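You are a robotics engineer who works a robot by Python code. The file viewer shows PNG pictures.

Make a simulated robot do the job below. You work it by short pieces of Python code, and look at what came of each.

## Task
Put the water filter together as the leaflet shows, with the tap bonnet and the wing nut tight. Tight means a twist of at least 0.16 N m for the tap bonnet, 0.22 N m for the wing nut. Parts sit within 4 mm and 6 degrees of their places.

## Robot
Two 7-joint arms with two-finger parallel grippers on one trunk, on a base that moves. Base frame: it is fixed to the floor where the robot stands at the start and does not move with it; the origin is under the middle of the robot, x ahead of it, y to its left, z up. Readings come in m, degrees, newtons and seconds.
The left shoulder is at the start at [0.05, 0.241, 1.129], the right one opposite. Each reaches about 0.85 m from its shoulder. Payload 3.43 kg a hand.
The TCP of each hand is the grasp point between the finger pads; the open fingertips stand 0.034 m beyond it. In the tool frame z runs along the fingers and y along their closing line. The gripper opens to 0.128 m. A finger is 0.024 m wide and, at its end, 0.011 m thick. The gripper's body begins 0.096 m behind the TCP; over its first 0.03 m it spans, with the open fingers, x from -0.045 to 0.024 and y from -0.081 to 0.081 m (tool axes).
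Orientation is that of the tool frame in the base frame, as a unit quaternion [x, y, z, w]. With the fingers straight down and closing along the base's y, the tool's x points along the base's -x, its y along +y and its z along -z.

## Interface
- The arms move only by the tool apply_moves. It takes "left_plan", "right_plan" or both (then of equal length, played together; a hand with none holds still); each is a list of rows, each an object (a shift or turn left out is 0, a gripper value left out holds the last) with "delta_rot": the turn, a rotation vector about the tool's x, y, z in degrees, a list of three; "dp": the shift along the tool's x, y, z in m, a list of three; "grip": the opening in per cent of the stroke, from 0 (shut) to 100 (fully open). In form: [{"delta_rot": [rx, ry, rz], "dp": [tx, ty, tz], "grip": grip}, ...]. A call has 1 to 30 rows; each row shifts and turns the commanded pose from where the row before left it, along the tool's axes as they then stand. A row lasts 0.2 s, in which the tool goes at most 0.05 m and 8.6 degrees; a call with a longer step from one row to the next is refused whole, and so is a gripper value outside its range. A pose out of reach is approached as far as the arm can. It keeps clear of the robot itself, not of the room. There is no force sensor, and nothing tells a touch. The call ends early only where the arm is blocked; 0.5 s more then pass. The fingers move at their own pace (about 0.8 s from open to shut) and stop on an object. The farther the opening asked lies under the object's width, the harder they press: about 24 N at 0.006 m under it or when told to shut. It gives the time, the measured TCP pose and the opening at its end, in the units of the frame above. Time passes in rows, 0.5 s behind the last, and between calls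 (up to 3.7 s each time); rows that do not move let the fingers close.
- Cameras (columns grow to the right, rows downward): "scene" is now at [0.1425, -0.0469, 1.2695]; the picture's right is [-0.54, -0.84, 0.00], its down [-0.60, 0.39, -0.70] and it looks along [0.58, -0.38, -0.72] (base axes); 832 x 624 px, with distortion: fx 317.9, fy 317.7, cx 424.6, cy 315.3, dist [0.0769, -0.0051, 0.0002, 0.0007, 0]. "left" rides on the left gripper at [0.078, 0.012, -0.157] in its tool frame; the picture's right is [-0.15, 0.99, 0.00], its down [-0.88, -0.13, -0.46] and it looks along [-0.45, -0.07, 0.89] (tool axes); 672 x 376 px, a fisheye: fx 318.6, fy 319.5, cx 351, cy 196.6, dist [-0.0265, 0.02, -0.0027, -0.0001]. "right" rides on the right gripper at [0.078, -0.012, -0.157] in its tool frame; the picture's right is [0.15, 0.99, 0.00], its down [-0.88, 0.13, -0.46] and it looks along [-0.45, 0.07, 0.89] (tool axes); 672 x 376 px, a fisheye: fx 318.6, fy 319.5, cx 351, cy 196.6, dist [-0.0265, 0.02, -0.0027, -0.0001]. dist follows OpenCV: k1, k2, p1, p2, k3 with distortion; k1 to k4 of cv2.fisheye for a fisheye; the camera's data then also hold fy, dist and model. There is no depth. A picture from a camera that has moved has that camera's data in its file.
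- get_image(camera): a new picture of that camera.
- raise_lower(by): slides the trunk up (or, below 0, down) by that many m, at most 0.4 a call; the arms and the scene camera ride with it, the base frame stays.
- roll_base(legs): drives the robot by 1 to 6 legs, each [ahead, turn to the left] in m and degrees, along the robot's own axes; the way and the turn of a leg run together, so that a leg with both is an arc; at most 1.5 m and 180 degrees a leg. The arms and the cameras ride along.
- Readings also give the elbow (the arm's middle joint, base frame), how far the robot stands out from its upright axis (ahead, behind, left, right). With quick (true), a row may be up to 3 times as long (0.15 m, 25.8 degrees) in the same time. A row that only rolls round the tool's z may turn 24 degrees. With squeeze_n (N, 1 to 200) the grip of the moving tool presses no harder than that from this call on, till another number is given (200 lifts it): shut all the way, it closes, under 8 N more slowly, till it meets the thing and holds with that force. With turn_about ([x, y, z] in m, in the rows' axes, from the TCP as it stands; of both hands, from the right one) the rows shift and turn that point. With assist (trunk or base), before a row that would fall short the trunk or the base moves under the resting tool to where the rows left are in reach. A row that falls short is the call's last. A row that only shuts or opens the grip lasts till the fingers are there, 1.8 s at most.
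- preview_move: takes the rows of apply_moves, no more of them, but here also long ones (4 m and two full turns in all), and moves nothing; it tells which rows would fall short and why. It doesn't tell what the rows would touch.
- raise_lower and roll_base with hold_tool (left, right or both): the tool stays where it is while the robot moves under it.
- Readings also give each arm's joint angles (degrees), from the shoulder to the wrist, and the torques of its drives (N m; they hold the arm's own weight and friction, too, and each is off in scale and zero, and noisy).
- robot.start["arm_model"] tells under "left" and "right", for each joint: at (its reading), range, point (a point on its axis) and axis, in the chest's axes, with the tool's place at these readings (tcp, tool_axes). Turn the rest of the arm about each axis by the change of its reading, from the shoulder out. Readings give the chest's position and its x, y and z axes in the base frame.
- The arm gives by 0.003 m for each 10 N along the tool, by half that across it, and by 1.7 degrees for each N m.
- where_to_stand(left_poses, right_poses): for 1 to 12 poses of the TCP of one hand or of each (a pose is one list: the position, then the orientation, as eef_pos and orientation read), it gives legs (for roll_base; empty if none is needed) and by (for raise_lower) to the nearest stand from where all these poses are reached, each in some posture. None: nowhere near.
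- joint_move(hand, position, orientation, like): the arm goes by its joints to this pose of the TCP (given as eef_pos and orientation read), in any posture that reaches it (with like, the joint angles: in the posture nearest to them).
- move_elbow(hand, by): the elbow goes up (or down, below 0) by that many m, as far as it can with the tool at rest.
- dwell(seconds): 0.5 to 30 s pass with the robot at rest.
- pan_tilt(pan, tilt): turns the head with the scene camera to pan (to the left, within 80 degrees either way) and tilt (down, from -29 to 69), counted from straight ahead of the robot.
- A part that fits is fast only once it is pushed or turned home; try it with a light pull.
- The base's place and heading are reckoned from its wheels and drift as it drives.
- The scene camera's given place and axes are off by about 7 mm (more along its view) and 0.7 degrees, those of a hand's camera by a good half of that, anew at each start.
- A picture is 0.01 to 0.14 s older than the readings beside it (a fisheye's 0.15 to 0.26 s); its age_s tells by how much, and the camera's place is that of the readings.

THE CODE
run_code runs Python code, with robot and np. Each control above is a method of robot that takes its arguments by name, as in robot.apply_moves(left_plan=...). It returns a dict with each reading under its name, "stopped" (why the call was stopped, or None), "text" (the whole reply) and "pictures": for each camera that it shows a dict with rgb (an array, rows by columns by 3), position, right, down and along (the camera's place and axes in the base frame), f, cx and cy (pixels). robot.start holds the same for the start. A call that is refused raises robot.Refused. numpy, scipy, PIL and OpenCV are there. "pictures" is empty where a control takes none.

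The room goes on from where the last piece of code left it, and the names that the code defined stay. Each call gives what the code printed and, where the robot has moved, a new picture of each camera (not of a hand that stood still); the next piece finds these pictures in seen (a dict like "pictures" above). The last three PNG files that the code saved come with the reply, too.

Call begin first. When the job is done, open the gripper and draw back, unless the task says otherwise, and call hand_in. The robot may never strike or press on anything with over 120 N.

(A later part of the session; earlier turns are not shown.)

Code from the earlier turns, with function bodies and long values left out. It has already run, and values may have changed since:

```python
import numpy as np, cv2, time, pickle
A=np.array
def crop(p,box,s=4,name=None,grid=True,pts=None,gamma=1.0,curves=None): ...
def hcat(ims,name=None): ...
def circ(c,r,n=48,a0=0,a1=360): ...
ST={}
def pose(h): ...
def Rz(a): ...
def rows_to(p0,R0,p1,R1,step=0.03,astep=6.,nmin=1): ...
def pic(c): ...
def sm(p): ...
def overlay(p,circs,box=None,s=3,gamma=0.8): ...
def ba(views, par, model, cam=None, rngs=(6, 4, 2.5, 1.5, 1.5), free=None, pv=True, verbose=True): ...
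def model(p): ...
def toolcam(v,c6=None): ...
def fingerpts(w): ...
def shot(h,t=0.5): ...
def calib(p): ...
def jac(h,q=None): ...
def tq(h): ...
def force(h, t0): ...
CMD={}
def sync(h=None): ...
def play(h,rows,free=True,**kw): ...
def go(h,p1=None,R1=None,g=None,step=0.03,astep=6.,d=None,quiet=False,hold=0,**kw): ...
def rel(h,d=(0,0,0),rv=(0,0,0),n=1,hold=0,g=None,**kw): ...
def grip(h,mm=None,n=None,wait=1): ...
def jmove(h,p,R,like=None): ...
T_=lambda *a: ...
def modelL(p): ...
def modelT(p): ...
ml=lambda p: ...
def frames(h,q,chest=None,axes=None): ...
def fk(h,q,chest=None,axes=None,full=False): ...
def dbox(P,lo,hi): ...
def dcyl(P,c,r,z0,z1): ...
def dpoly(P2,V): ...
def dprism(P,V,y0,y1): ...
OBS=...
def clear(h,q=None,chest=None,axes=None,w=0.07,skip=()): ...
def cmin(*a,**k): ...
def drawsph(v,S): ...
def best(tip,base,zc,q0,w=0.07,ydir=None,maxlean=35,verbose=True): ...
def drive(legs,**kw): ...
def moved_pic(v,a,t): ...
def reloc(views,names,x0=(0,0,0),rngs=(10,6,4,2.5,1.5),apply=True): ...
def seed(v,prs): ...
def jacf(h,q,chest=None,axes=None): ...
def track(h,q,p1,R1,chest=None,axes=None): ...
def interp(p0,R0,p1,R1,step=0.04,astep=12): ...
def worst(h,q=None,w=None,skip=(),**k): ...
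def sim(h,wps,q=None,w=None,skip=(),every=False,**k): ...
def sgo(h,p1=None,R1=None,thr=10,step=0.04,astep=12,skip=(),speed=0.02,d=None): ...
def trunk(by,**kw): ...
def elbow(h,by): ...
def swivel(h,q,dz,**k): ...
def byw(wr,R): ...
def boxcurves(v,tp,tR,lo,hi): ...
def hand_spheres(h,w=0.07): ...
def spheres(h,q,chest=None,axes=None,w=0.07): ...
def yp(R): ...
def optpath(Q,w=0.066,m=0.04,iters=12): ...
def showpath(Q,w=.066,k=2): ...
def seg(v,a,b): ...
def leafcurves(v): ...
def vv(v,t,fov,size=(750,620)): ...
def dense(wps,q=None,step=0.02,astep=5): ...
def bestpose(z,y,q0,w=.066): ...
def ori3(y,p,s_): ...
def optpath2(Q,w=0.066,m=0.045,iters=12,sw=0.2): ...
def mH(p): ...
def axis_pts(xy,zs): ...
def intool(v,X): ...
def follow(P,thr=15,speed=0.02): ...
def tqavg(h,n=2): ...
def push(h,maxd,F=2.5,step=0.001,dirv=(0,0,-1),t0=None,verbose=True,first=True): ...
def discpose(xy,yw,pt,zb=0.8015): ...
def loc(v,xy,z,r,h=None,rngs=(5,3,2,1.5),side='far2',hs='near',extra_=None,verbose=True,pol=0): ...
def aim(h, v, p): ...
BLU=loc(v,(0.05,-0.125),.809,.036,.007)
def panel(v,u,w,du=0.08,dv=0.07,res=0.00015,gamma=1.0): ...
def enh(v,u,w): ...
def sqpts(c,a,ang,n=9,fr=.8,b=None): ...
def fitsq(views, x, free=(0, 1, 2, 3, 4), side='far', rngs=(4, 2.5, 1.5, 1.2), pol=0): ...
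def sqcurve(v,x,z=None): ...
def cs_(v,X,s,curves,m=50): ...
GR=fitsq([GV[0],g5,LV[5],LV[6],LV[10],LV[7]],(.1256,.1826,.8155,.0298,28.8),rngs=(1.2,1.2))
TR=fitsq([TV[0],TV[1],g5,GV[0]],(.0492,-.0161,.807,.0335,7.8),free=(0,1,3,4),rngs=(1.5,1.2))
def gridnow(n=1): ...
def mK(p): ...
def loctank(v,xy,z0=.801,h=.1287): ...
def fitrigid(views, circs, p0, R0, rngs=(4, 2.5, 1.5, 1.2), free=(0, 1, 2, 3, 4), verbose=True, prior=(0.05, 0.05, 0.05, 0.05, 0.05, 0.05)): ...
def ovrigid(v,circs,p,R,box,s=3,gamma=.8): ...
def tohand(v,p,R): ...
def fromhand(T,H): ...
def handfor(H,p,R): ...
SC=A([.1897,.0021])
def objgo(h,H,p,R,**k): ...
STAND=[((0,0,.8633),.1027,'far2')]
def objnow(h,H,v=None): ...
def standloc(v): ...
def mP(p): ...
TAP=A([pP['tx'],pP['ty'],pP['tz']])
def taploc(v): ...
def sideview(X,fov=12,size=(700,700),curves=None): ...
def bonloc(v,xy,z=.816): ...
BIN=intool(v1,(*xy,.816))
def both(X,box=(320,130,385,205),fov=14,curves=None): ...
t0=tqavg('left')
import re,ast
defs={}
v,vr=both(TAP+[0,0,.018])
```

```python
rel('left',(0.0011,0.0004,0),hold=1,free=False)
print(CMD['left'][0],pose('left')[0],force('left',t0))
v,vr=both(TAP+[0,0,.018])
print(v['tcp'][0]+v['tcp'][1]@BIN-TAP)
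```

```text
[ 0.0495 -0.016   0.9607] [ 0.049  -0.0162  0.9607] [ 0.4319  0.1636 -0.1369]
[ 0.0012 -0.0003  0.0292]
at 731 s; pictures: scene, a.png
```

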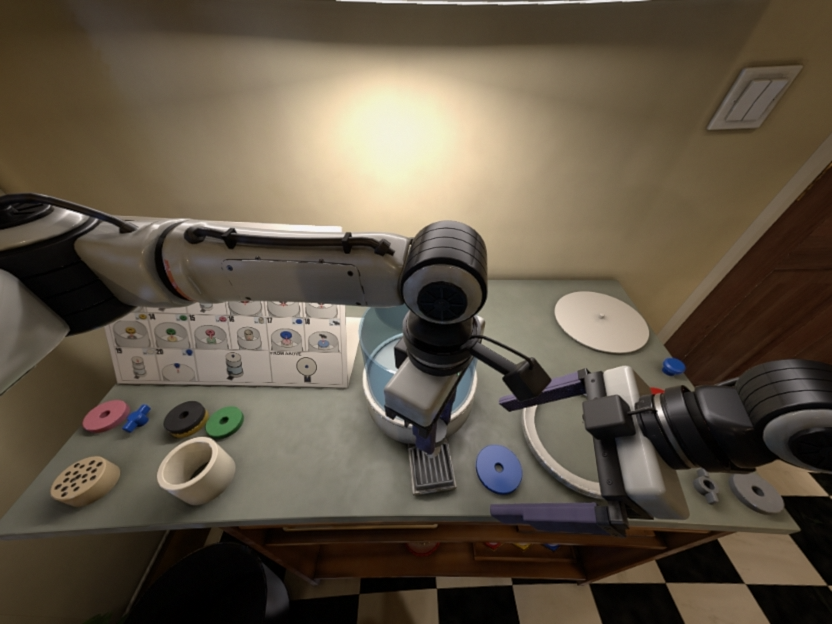

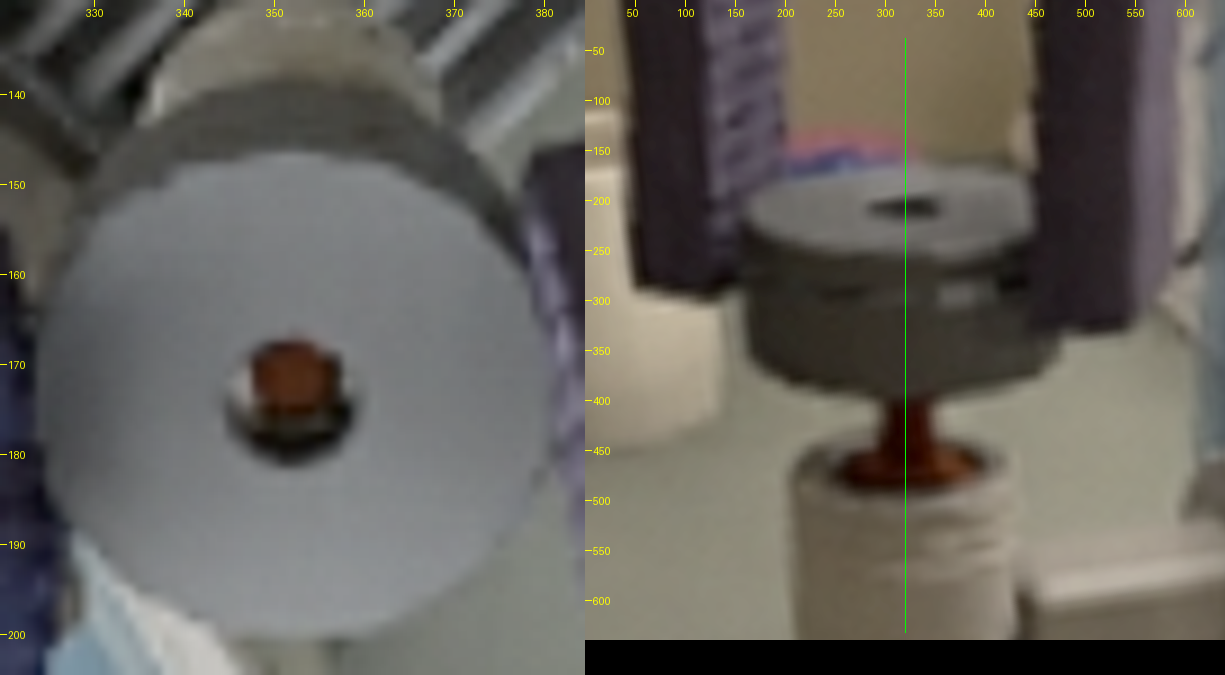

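```python
hit=push('left',0.010,F=2.5,t0=t0,first=False)
v,vr=both(TAP+[0,0,.012])
print(v['tcp'][0]+v['tcp'][1]@BIN-TAP)
```

```text
push False 956.7:956.7/[ 0.3 -0.2 -0.1] 955.7:954.3/[ 0.3 -0.3 -1.3] 954.7:953.8/[-0.1 -0.3 -1.1] 953.7:953.4/[ 0.  -0.3 -0.5] 952.7:950.2/[ 0.2 -0.2  0.4] 951.7:951.2/[-0.2 -0.   0.6] 950.7:948.9/[-0.3  0.2  1.4]
[0.0006 0.0011 0.0191]
at 737 s; pictures: scene, left, a.png
```

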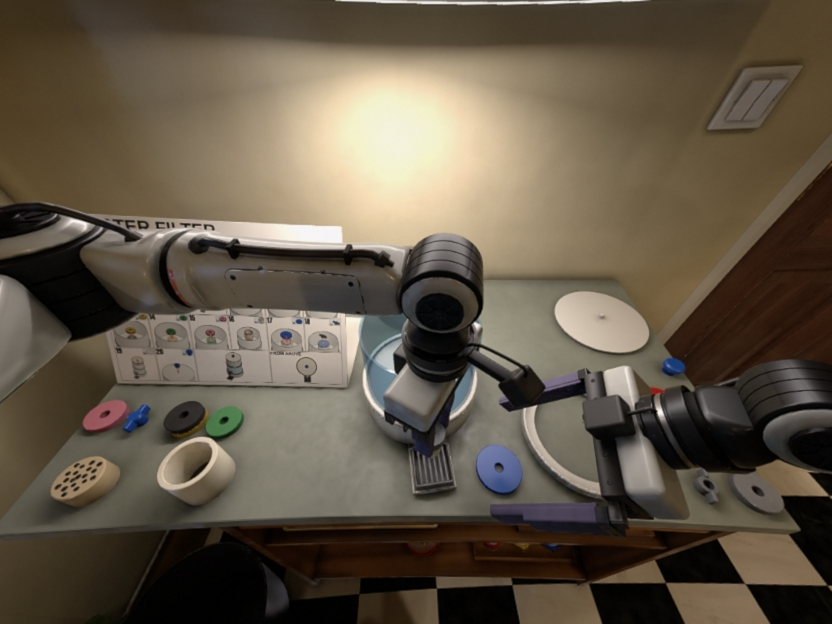

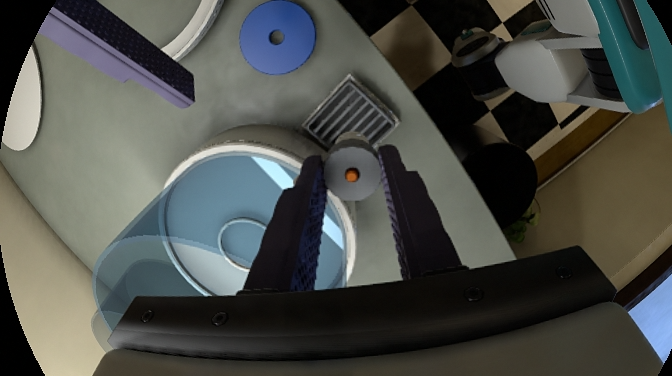

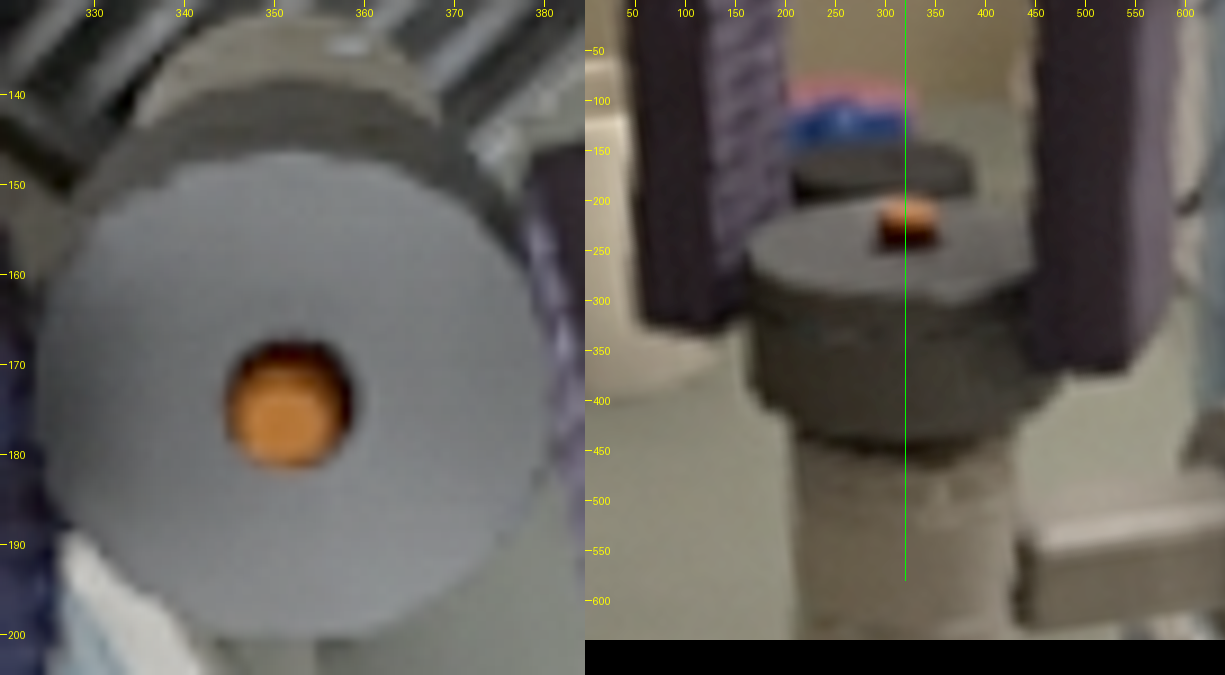

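```python
hit=push('left',0.012,F=3,t0=t0,first=False)
v,vr=both(TAP+[0,0,.008])
print(v['tcp'][0]+v['tcp'][1]@BIN-TAP, ST['left_joint angles'], tq('left'))
```

```text
push True 946.7:948.0/[0.  0.  0.7] 945.7:945.7/[ 0.2 -0.1 -0.6] 944.7:945.3/[-0.1 -0.1 -0.2] 943.7:942.4/[ 1.8  0.2 -1. ] 942.7:942.4/[ 2.2  0.  -0. ] 941.7:942.3/[ 1.4  0.3 -1.7] 940.7:942.3/[ 1.9 -0.1 -3.3]
[0.0014 0.0009 0.0129] [83.4, 11.5, -88.5, 108.5, 84.0, -92.1, 157.0] [15.28 -1.38  5.93  0.19 -0.5   0.25 -0.06]
at 743 s; pictures: scene, left, a.png
```

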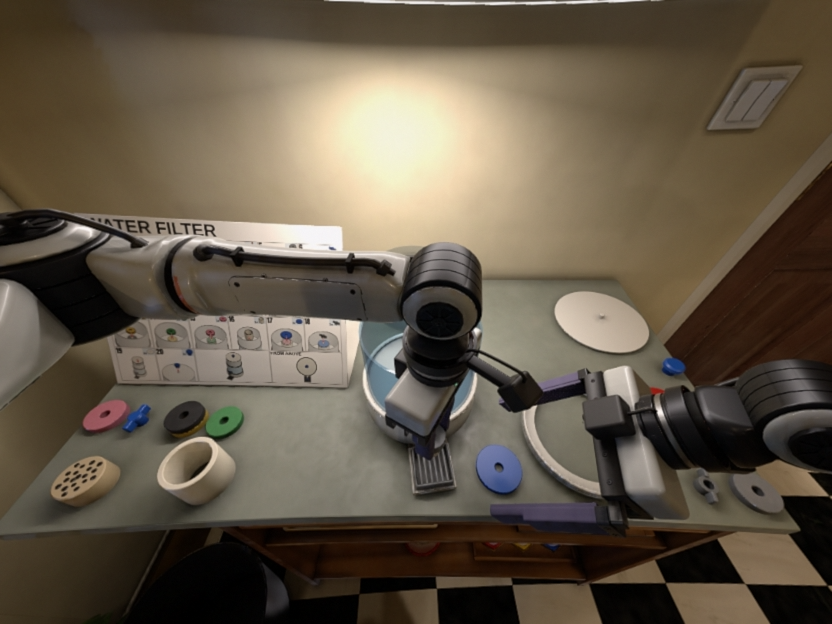

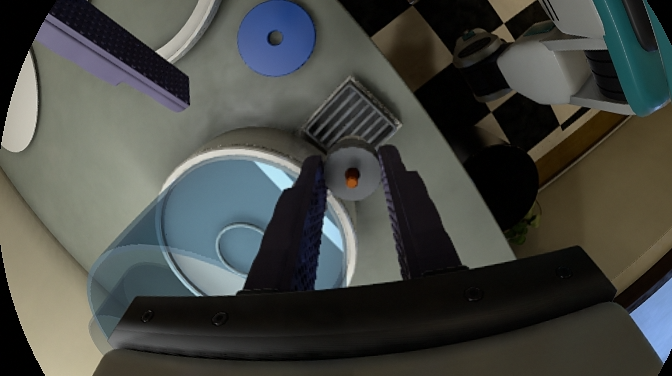

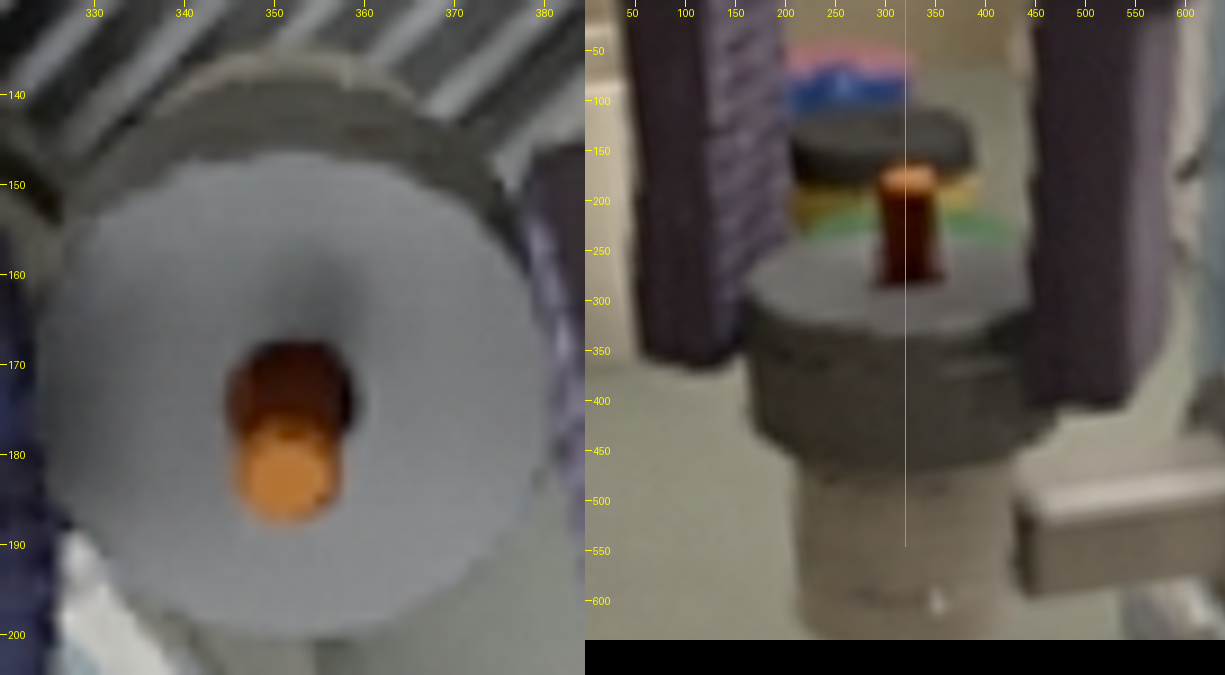

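```python
src='''
def yawof(h,R=None):
    R=pose(h)[1] if R is None else R
    return np.degrees(np.arctan2(-R[1,0],-R[0,0]))
def screw(h,deg,C,t0,step=15,pitch=0.003,tmax=0.15,verbose=True,t7=None):
    # turn clockwise (deg>0) about the vertical through tool point C
    tot=0; out=[]; t7=t0[6] if t7 is None else t7
    while tot<abs(deg)-1e-6:
        s=min(step,abs(deg)-tot); tot+=s; s*=np.sign(deg)
        p,R=CMD[h]; c=p+R@C; R1=Rz(-s)@R; p1=c-R1@C+[0,0,-pitch*s/360]
        r=play(h,rows_to(p,R,p1,R1,0.03,8.)+[{}],free=False)
        lag=(yawof(h)-yawof(h,CMD[h][1])+180)%360-180
        d=tq(h)[6]-t7
        out.append('%4.0f J7 %4.0f z %.1f/%.1f t7 %.2f lag %.1f F %s w %.4f'%(tot,ST[h+'_joint angles'][6],CMD[h][0][2]*1000,pose(h)[0][2]*1000,d,lag,np.round(force(h,t0),1),ST[h+'_width']))
        if r['stopped'] or abs(d)>tmax: out.append('STOP %s'%r['stopped']); break
    if verbose: print('\\n'.join(out))
    return tot
'''
open('lib18.py','w').write(src); exec(src)
print(t0, yawof('left'))
rel('left',(-0.0004,0,0),hold=1,free=False)
screw('left',120,BIN,t0)
v,vr=both(TAP+[0,0,.008])
```

```text
[15.805 -1.825  6.54   0.14   0.035  0.265 -0.05 ] 60.178868688928475
  15 J7  142 z 940.5/942.2 t7 -0.06 lag 0.3 F [ 0.5  1.1 -5.2] w 0.0341
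  30 J7  127 z 940.4/942.0 t7 -0.09 lag 0.1 F [ 0.8 -0.6 -4.6] w 0.0341
  45 J7  112 z 940.3/941.9 t7 -0.11 lag 0.1 F [ 1.1 -1.3 -7.3] w 0.0341
  60 J7   97 z 940.2/941.8 t7 -0.10 lag 0.3 F [ 1.  -0.6 -4.2] w 0.0341
  75 J7   82 z 940.0/940.6 t7 0.05 lag 0.1 F [ 1.6  1.1 -5.1] w 0.0342
  90 J7   67 z 939.9/940.4 t7 -0.11 lag 0.2 F [ 1.5  0.8 -6.3] w 0.0342
 105 J7   52 z 939.8/940.2 t7 -0.08 lag 0.2 F [ 1.6 -0.6 -6.6] w 0.0342
 120 J7   37 z 939.7/940.1 t7 -0.11 lag 0.3 F [ 1.5  2.1 -7.2] w 0.0342
at 750 s; pictures: scene, left, a.png
```

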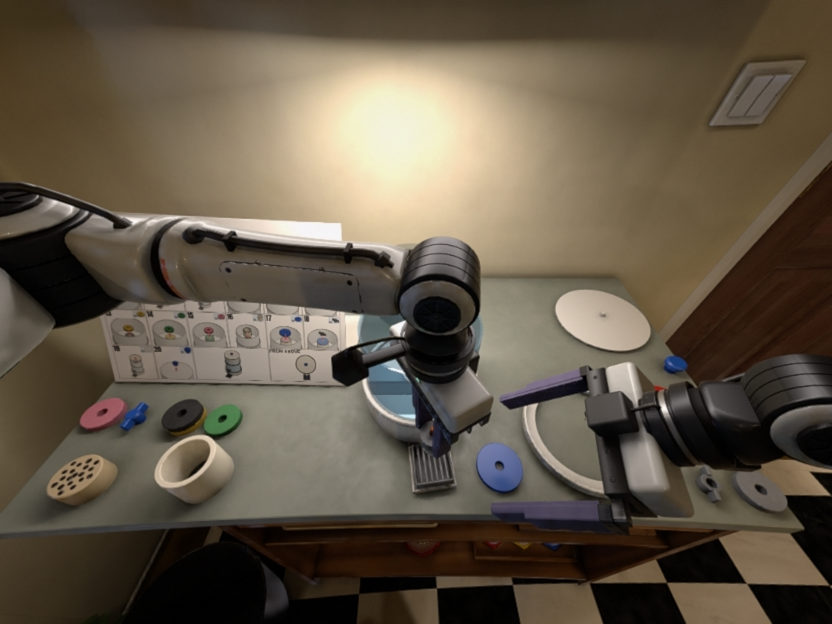

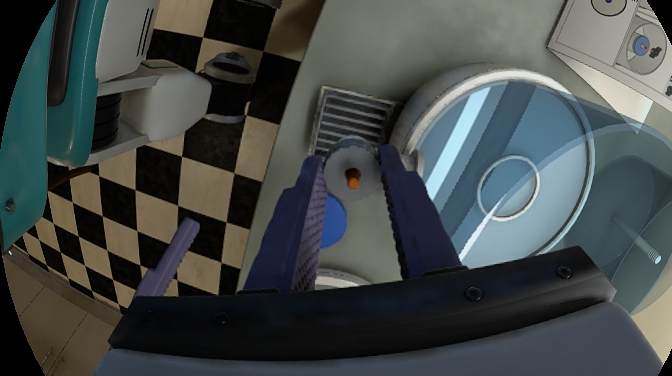

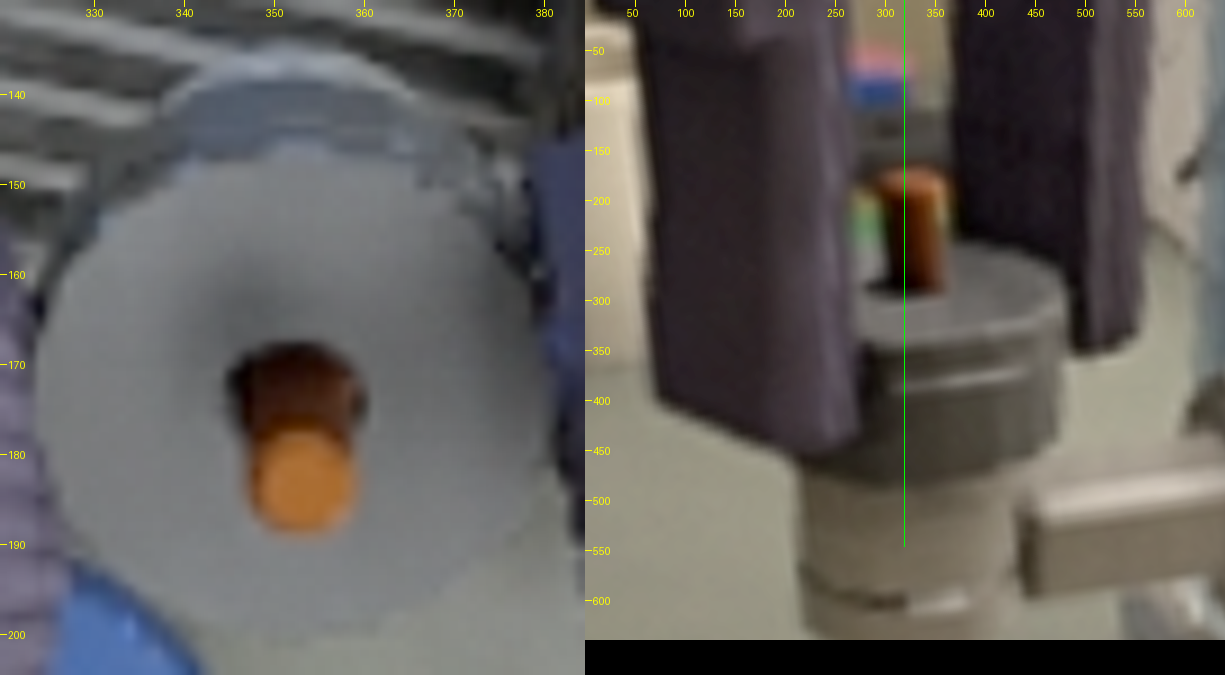

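```python
screw('left',180,BIN,t0,tmax=0.25)
v,vr=both(TAP+[0,0,.008])
```

```text
15 J7   22 z 939.5/939.8 t7 -0.07 lag 0.2 F [ 1.7 -0.3 -6.3] w 0.0342
  30 J7    7 z 939.4/939.6 t7 -0.08 lag -0.1 F [ 2.6 -0.  -2.9] w 0.0342
  45 J7   -8 z 939.3/939.5 t7 -0.06 lag 0.1 F [ 3.5 -0.3 -4.3] w 0.0342
  60 J7  -23 z 939.2/939.3 t7 -0.12 lag -0.1 F [ 1.2 -0.5 -6.3] w 0.0342
  75 J7  -38 z 939.0/939.8 t7 -0.03 lag 0.1 F [ 2.6  1.5 -5.1] w 0.0342
  90 J7  -53 z 938.9/939.6 t7 -0.08 lag 0.1 F [ 3.2 -0.7 -5.7] w 0.0342
 105 J7  -68 z 938.8/939.5 t7 -0.08 lag 0.3 F [ 3.5 -0.7 -6.3] w 0.0342
 120 J7  -83 z 938.7/939.4 t7 -0.10 lag 0.1 F [ 3.2  0.9 -6. ] w 0.0342
 135 J7  -98 z 938.5/939.2 t7 -0.10 lag 0.1 F [ 3.4  0.8 -6.4] w 0.0342
 150 J7 -113 z 938.4/939.1 t7 -0.02 lag 0.1 F [ 3.1 -0.5 -5.8] w 0.0342
 165 J7 -128 z 938.3/939.0 t7 -0.05 lag 0.1 F [ 3.7 -0.4 -6. ] w 0.0342
 180 J7 -143 z 938.2/938.8 t7 -0.05 lag 0.1 F [ 3.4 -0.9 -9.2] w 0.0342
at 759 s; pictures: scene, left, a.png
```

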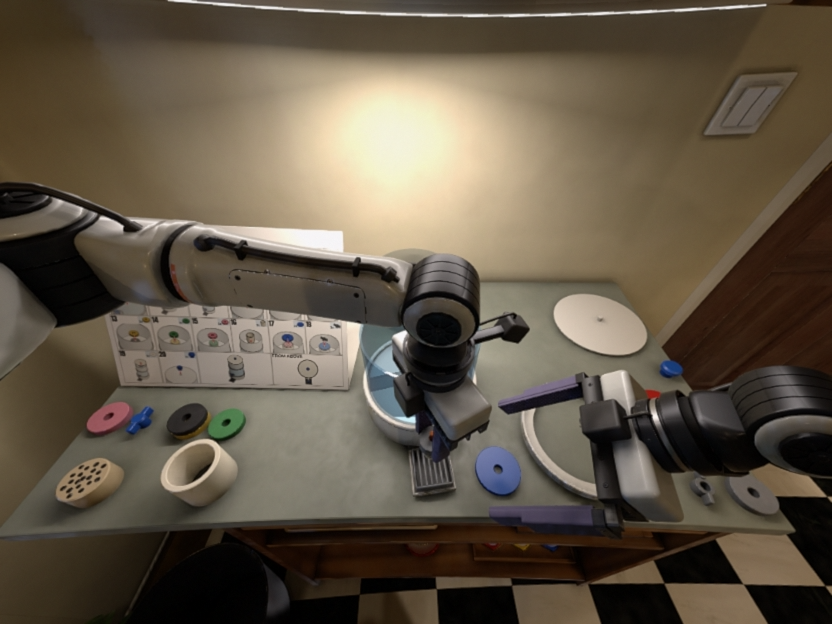

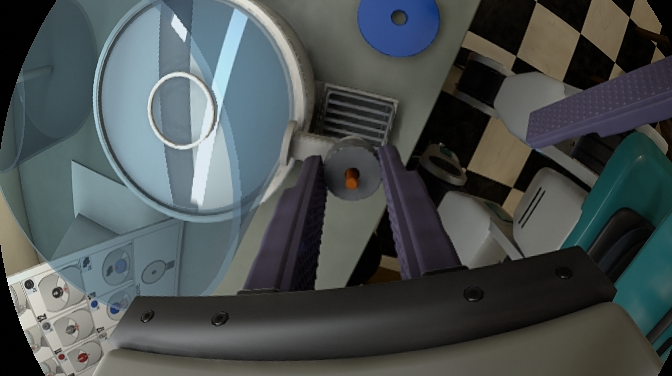

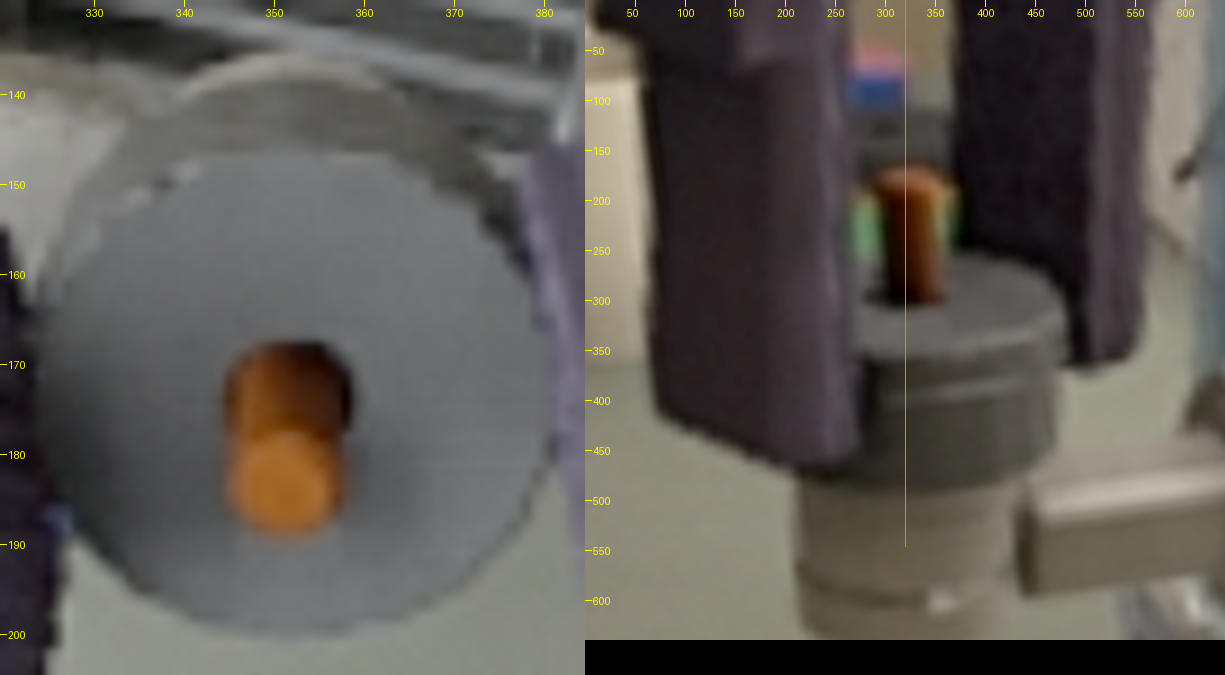

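```python
rel('left',(-0.0006,0,0.001),hold=1,free=False)
grip('left',42)
def unwind(h,deg,C=A([0,0,0.]),dz=0):
    p,R=CMD[h]; c=p+R@C; rows=[]; n=int(np.ceil(abs(deg)/8))
    pa,Ra=p,R
    for i in range(1,n+1):
        R1=Rz(deg*i/n)@R; p1=c-R1@C+[0,0,dz*i/n]; rows+=rows_to(pa,Ra,p1,R1,0.03,8.5); pa,Ra=p1,R1
    play(h,rows+[{}],free=False); print('J7',ST[h+'_joint angles'][6],'yaw',yawof(h).round(1),pose(h)[0],CMD[h][0])
unwind('left',300,BIN,dz=0.001)
t0b=tqavg('left',3); print(t0b)
v,vr=both(TAP+[0,0,.008])
```

```text
left width 0.042
J7 155.9 yaw 59.8 [ 0.0478 -0.0155  0.9374] [ 0.0485 -0.016   0.9402]
[15.6767 -2.53    6.4     0.8133  0.0467  0.2333 -0.0433]
at 770 s; pictures: scene, left, a.png
```

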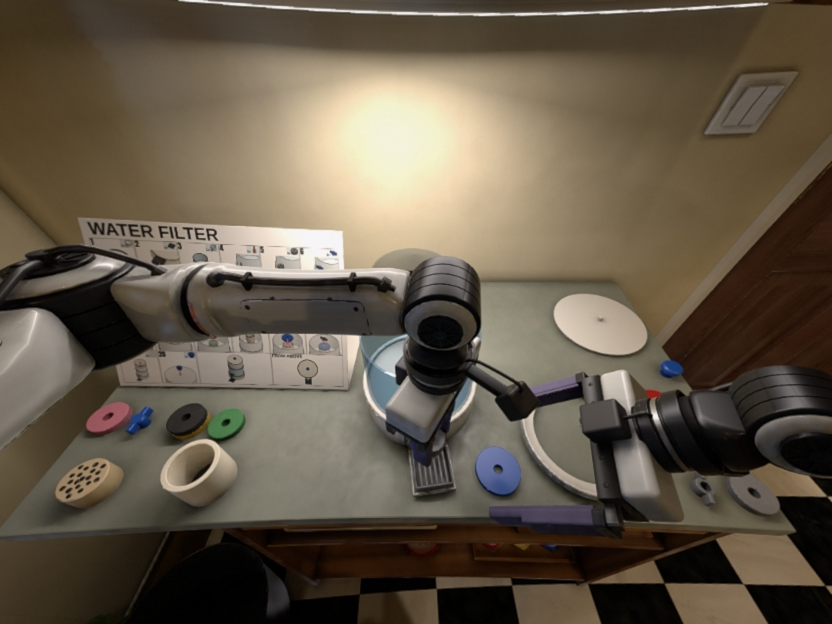

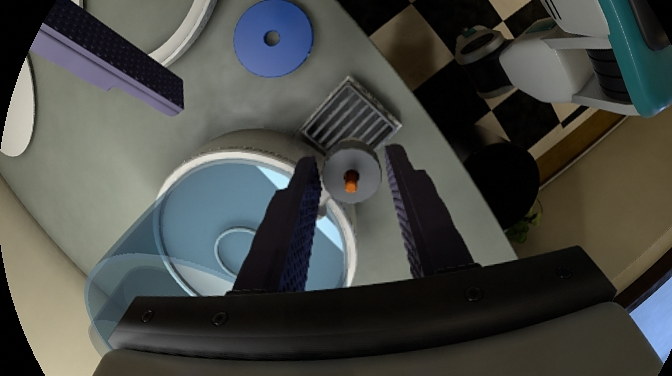

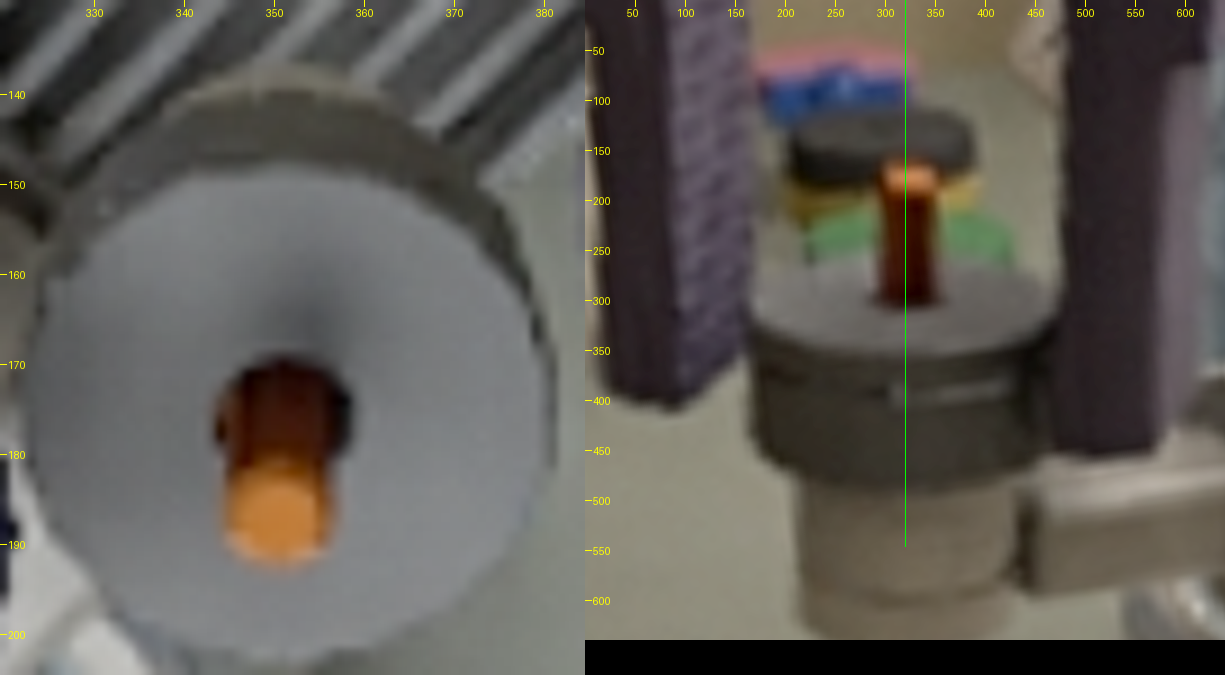

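```python
rel('left',(0,0,0.003),hold=1,free=False)
t0=tqavg('left',3); print(pose('left')[0])
grip('left',0,n=16)
print(force('left',t0),pose('left')[0])
rel('left',(0,0,-0.0007),hold=0,free=False)
screw('left',300,BIN,t0,tmax=0.22,pitch=0.0028)
v,vr=both(TAP+[0,0,.008])
```

```text
[ 0.0484 -0.0153  0.9407]
left width 0.0357
[-0.2117  0.0641 -0.0363] [ 0.0486 -0.0154  0.9407]
  15 J7  141 z 942.3/940.6 t7 -0.08 lag 0.1 F [-0.7 -0.1  0.2] w 0.0357
  30 J7  126 z 942.2/940.5 t7 -0.11 lag -0.0 F [ 0.1 -0.4  0.6] w 0.0357
  45 J7  111 z 942.1/940.3 t7 -0.03 lag -0.3 F [0.2 0.2 0.5] w 0.0357
  60 J7   97 z 942.0/939.9 t7 -0.03 lag -0.3 F [-0.1 -0.5  1.3] w 0.0357
  75 J7   82 z 941.9/939.8 t7 -0.04 lag -0.1 F [0.3 0.7 0.6] w 0.0357
  90 J7   67 z 941.8/939.8 t7 -0.02 lag -0.1 F [ 0.1 -0.4 -0.2] w 0.0357
 105 J7   52 z 941.6/939.6 t7 -0.06 lag -0.1 F [ 0.4 -1.1 -1.9] w 0.0357
 120 J7   37 z 941.5/939.5 t7 -0.05 lag -0.1 F [-0.3  0.2 -0.3] w 0.0357
 135 J7   22 z 941.4/939.4 t7 -0.05 lag -0.1 F [-0.   0.3  0.2] w 0.0357
 150 J7    6 z 941.3/938.4 t7 -0.05 lag -0.2 F [ 2.7 -0.5 -3.2] w 0.0357
 165 J7   -8 z 941.2/938.3 t7 -0.09 lag -0.1 F [ 1.2  0.1 -0.7] w 0.0357
 180 J7  -23 z 941.1/938.1 t7 -0.11 lag 0.0 F [ 0.2  0.5 -0.6] w 0.0357
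 195 J7  -38 z 940.9/938.0 t7 -0.04 lag -0.3 F [ 1.  -1.6 -3.1] w 0.0357
 210 J7  -53 z 940.8/938.1 t7 -0.09 lag -0.0 F [ 0.8 -1.5 -2.7] w 0.0357
 225 J7  -68 z 940.7/937.9 t7 -0.06 lag -0.1 F [ 0.5 -0.6 -2.8] w 0.0357
 240 J7  -84 z 940.6/938.6 t7 -0.10 lag -0.3 F [ 2.4 -0.8 -3.4] w 0.0357
 255 J7  -98 z 940.5/938.5 t7 0.02 lag -0.4 F [ 2.2 -0.3 -2.4] w 0.0357
 270 J7 -114 z 940.4/938.3 t7 -0.09 lag -0.6 F [ 2.1 -0.5 -5.9] w 0.0357
 285 J7 -128 z 940.2/937.4 t7 -0.04 lag -0.1 F [ 0.7 -0.8 -4.7] w 0.0357
 300 J7 -143 z 940.1/937.2 t7 0.02 lag -0.1 F [ 1.2  0.7 -4.8] w 0.0357
at 788 s; pictures: scene, left, a.png
```

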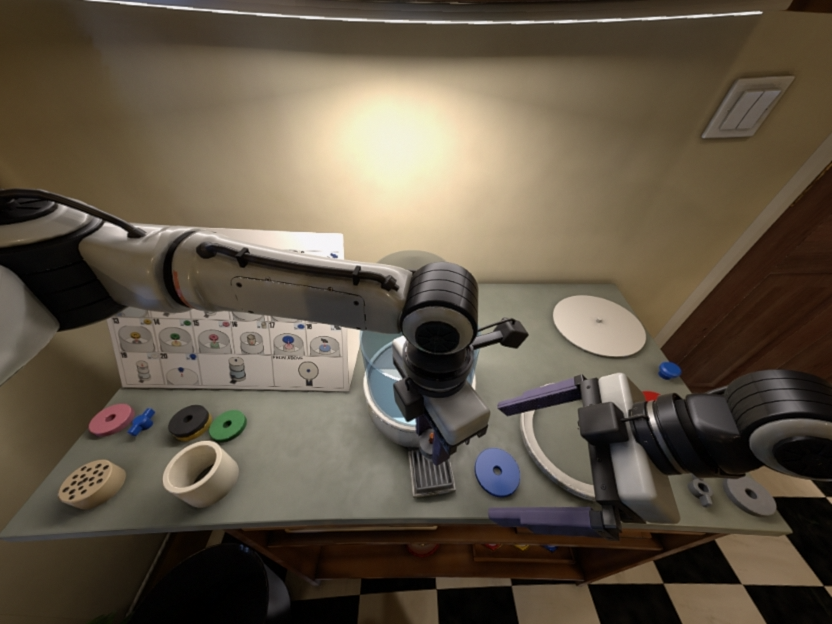

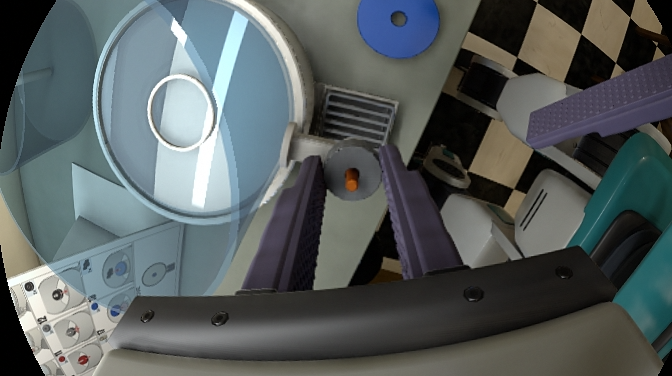

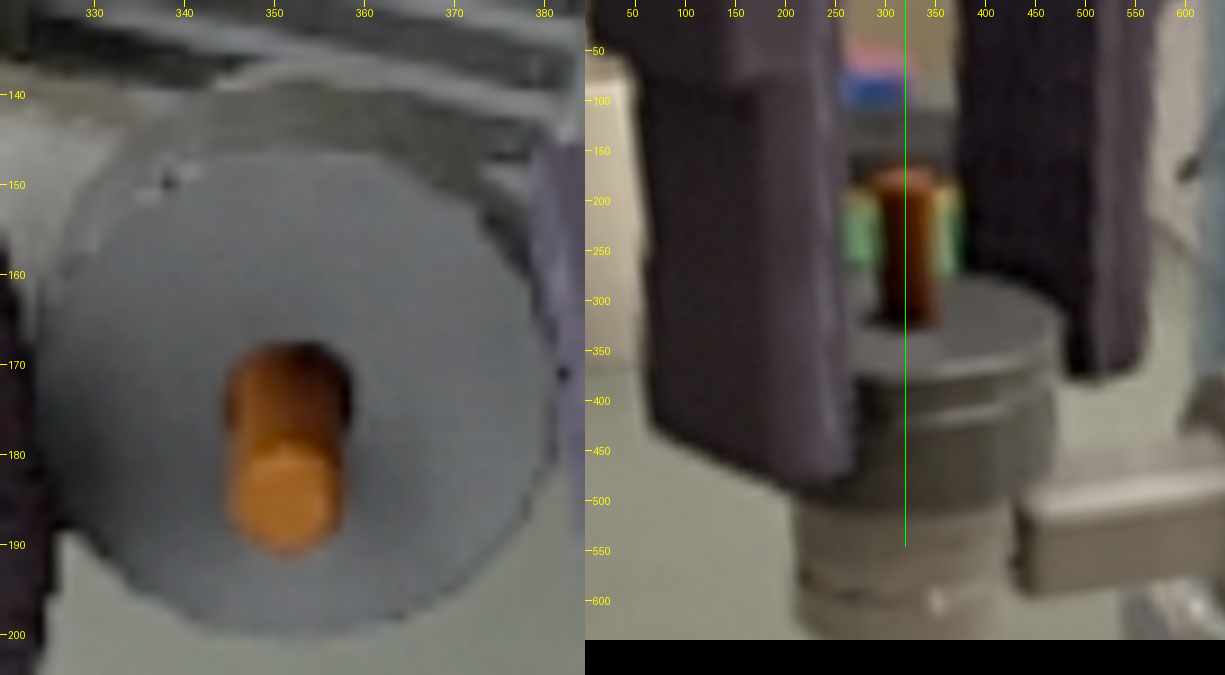

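```python
rel('left',(0,0,0.001),hold=1,free=False)
grip('left',42)
unwind('left',300,BIN,dz=0.002)
z=pose('left')[0][2]
rel('left',(0,0,0.9398-z),hold=1,free=False)
t0=tqavg('left',3); print(pose('left')[0])
grip('left',0,n=18)
print(force('left',t0),pose('left')[0])
screw('left',300,BIN,t0,tmax=0.2,pitch=0.003)
v,vr=both(TAP+[0,0,.008])
```

```text
left width 0.0423
J7 155.1 yaw 59.9 [ 0.0494 -0.0168  0.9396] [ 0.0485 -0.016   0.9431]
[ 0.0492 -0.0168  0.9396]
left width 0.0351
[ 2.3786 -0.2747  0.3358] [ 0.0493 -0.0167  0.9396]
  15 J7  140 z 943.2/939.5 t7 -0.05 lag -0.4 F [ 3.4 -0.   0.7] w 0.0351
  30 J7  125 z 943.1/939.4 t7 -0.08 lag -0.3 F [ 3.3 -0.3  1.5] w 0.0351
  45 J7  111 z 943.0/940.7 t7 0.06 lag -0.3 F [ 3.  -0.1  1.3] w 0.0351
  60 J7   96 z 942.8/939.2 t7 -0.04 lag -0.4 F [ 1.1 -0.2  2. ] w 0.0351
  75 J7   81 z 942.7/939.4 t7 -0.06 lag -0.4 F [ 0.4 -0.2  2. ] w 0.0351
  90 J7   66 z 942.6/938.4 t7 -0.09 lag -0.3 F [0.5 0.3 2.2] w 0.0351
 105 J7   51 z 942.5/938.3 t7 -0.04 lag -0.4 F [ 0.8 -0.1  0.1] w 0.0351
 120 J7   36 z 942.3/938.4 t7 0.01 lag -0.3 F [-0.1  0.2  0.5] w 0.0351
 135 J7   22 z 942.2/938.3 t7 -0.04 lag -0.3 F [-0.4  0.   0.2] w 0.0351
 150 J7    6 z 942.1/938.2 t7 0.08 lag -0.3 F [ 0.  -0.1  0.8] w 0.0351
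 165 J7   -8 z 942.0/939.0 t7 -0.00 lag -0.2 F [ 0.  -0.1  0.2] w 0.0351
 180 J7  -24 z 941.8/938.8 t7 0.03 lag -0.5 F [-0.  -0.3 -1.9] w 0.0351
 195 J7  -39 z 941.7/938.7 t7 -0.03 lag -0.5 F [ 0.1 -0.4  1.2] w 0.0351
 210 J7  -54 z 941.6/937.2 t7 -0.04 lag -0.4 F [0.2 1.2 0.3] w 0.0351
 225 J7  -68 z 941.5/937.3 t7 -0.04 lag -0.3 F [0.6 0.1 1.2] w 0.0351
 240 J7  -84 z 941.3/937.2 t7 -0.07 lag -0.4 F [0.9 0.2 1. ] w 0.0351
 255 J7  -98 z 941.2/937.1 t7 -0.02 lag -0.2 F [1.  0.3 1.6] w 0.0351
 270 J7 -114 z 941.1/937.9 t7 -0.04 lag -0.4 F [ 2.6  0.2 -1.1] w 0.0351
 285 J7 -128 z 941.0/937.4 t7 -0.05 lag -0.5 F [ 1.3  0.4 -1.8] w 0.0351
 300 J7 -143 z 940.8/937.0 t7 -0.17 lag -0.1 F [-0.6 -0.2 -1.9] w 0.0356
at 816 s; pictures: scene, a.png
```

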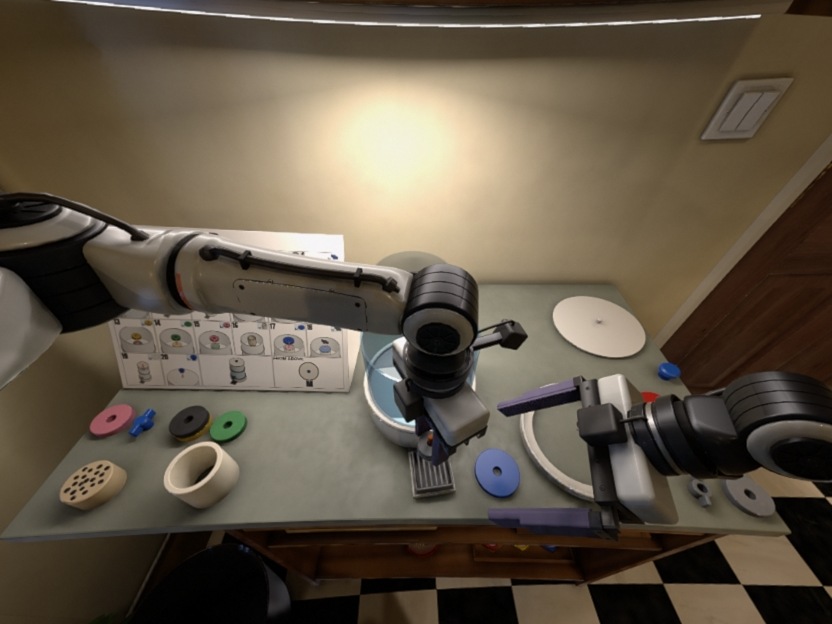

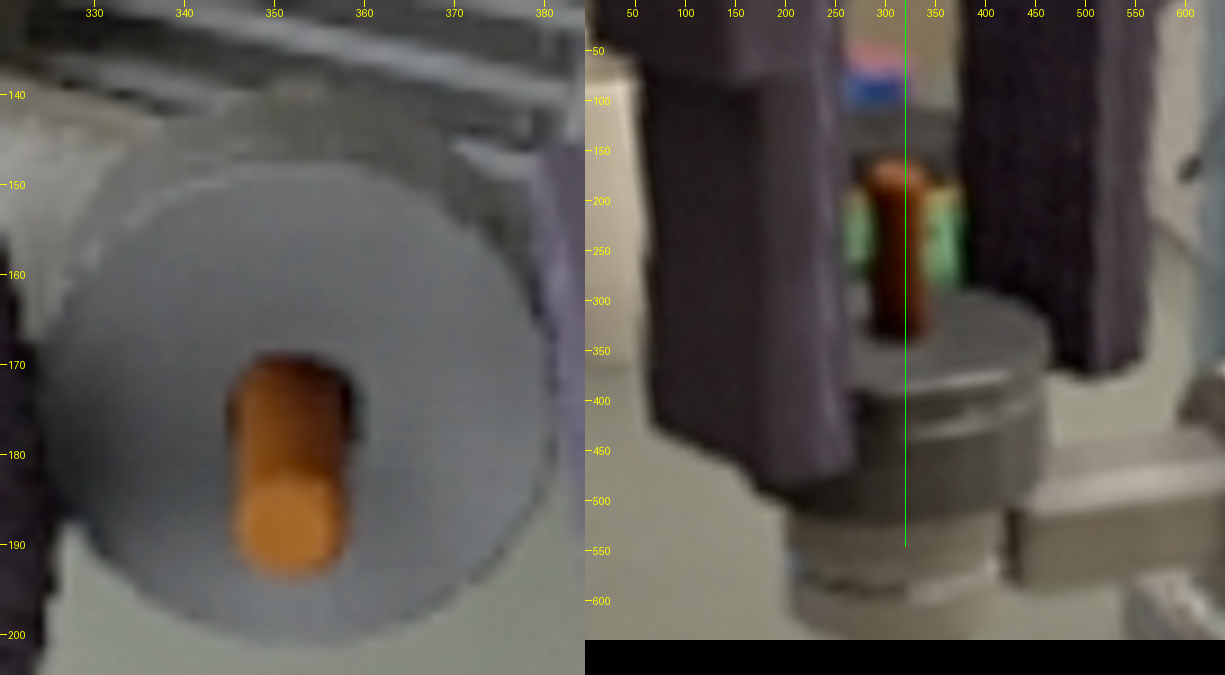

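```python
print(tq('left')-t0, force('left',t0))
grip('left',42)
unwind('left',260,BIN,dz=0.002)
v,vr=both(TAP+[0,0,.008])
b=bonloc(v,TAP[:2],z=.9095)
print('bonnet in tool',intool(v,[b[0],b[1],.9095])*1000)
c=loc(v,SC[:2],.8637,.0315,side='all')
crop(v,(150,40,560,330),3,'b.png',curves=[circ(v,[b[0],b[1],.9095],.018),circ(v,[c[0],c[1],.8637],.0315),circ(v,[SC[0],SC[1],.985],.095)])
```

```text
[-1.5167 -0.13   -0.68    0.2933  0.4567  0.1967 -0.0433] [-1.766  -0.5192 -2.6056]
left width 0.0423
J7 115.6 yaw 19.9 [ 0.0487 -0.0151  0.9407] [ 0.0481 -0.0159  0.9428]
loc [ 47.2 -17.7] shift [-1.5 -1. ] n 14 res 0.98
bonnet in tool [ 3.1871 -0.9289 29.9608]
numpy/_core/fromnumeric.py:3860: RuntimeWarning: Mean of empty slice.
  return _methods._mean(a, axis=axis, dtype=dtype,
numpy/_core/_methods.py:144: RuntimeWarning: invalid value encountered in scalar divide
  ret = ret.dtype.type(ret / rcount)
loc [189.7   2.1] shift [0. 0.] n 0 res nan
Traceback (most recent call last):
  File "code119", line 8, in <module>
    crop(v,(150,40,560,330),3,'b.png',curves=[circ(v,[b[0],b[1],.9095],.018),circ(v,[c[0],c[1],.8637],.0315),circ(v,[SC[0],SC[1],.985],.095)])
                                              ~~~~^^^^^^^^^^^^^^^^^^^^^^^^^^
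TypeError: 'float' object cannot be interpreted as an integer
at 825 s; pictures: scene, left, a.png
```

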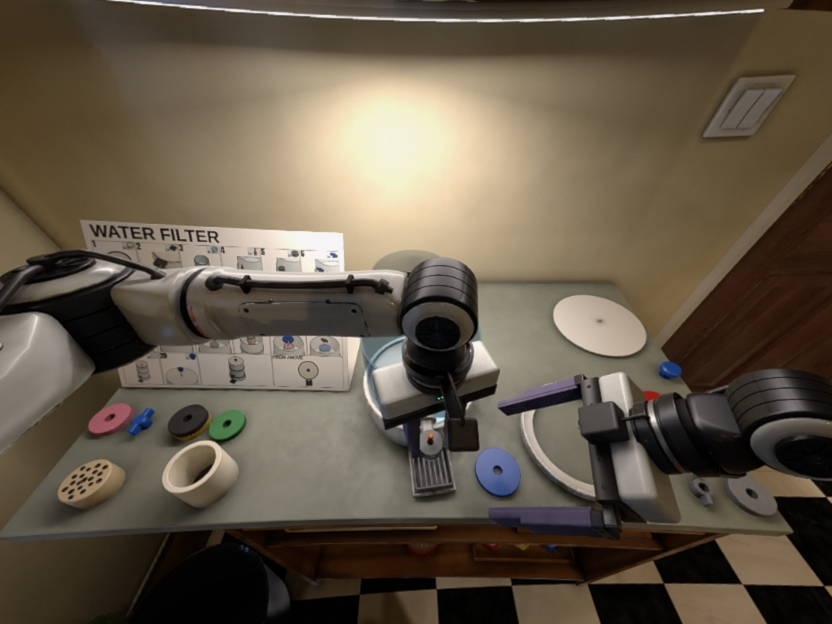

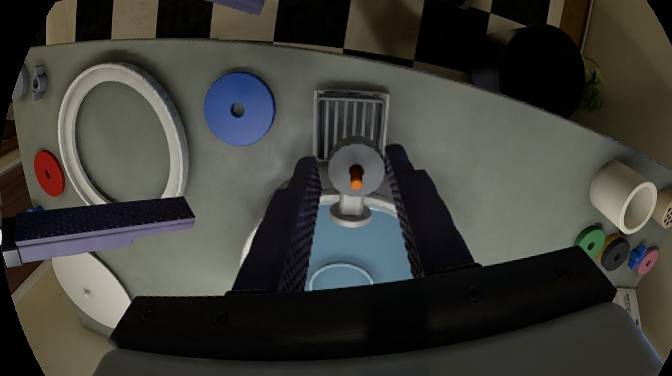

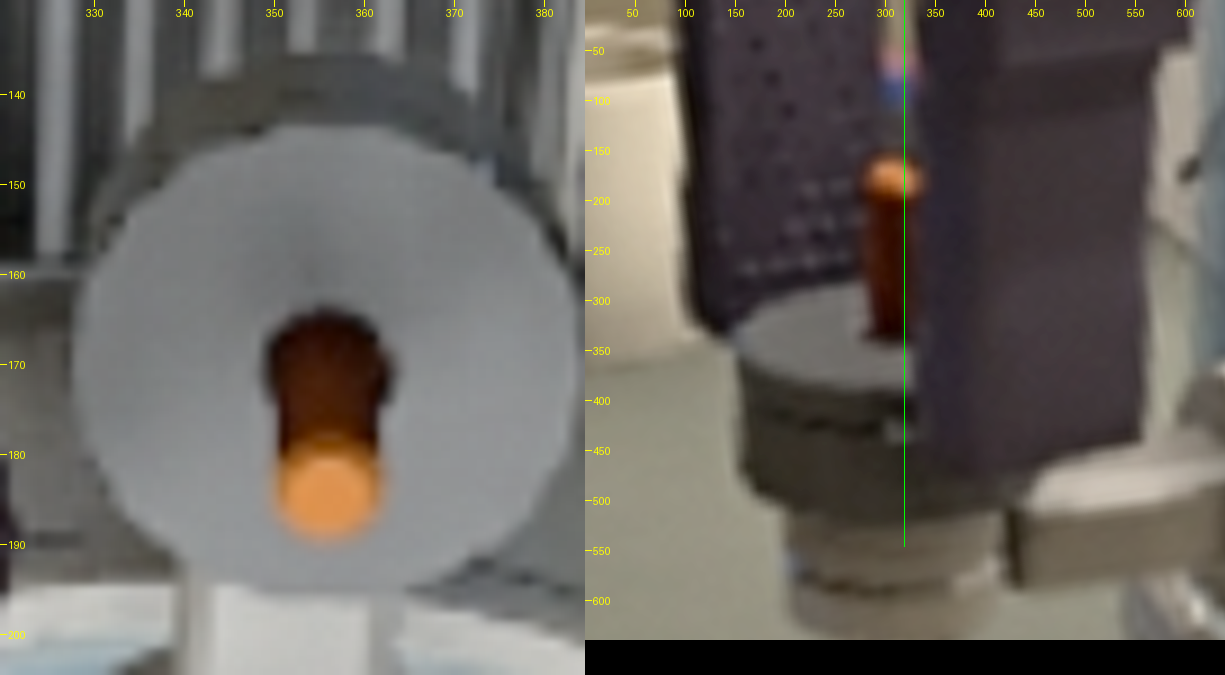

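```python
print(TR,GR if np.size(GR)<20 else '', STAND if not isinstance(STAND,dict) else STAND.keys())
vs=pic('scene'); vr=pic('right')
cs=[((SC[0],SC[1],.8637),.0315),((SC[0],SC[1],.985),.095),((SC[0],SC[1],.8633),.1022),((TAP[0],TAP[1],.9095),.018),((BLU[0],BLU[1],.809),.036)]
hcat([overlay(v,cs,(190,50,440,310),4),overlay(vr,cs,(150,20,500,376),2)],'a.png')
```

```text
[ 0.0494 -0.017   0.807   0.0339  7.6953] [ 0.1263  0.1824  0.8121  0.0305 28.0045] [((0, 0, 0.8633), 0.1027, 'far2')]
at 825 s; pictures: a.png
```

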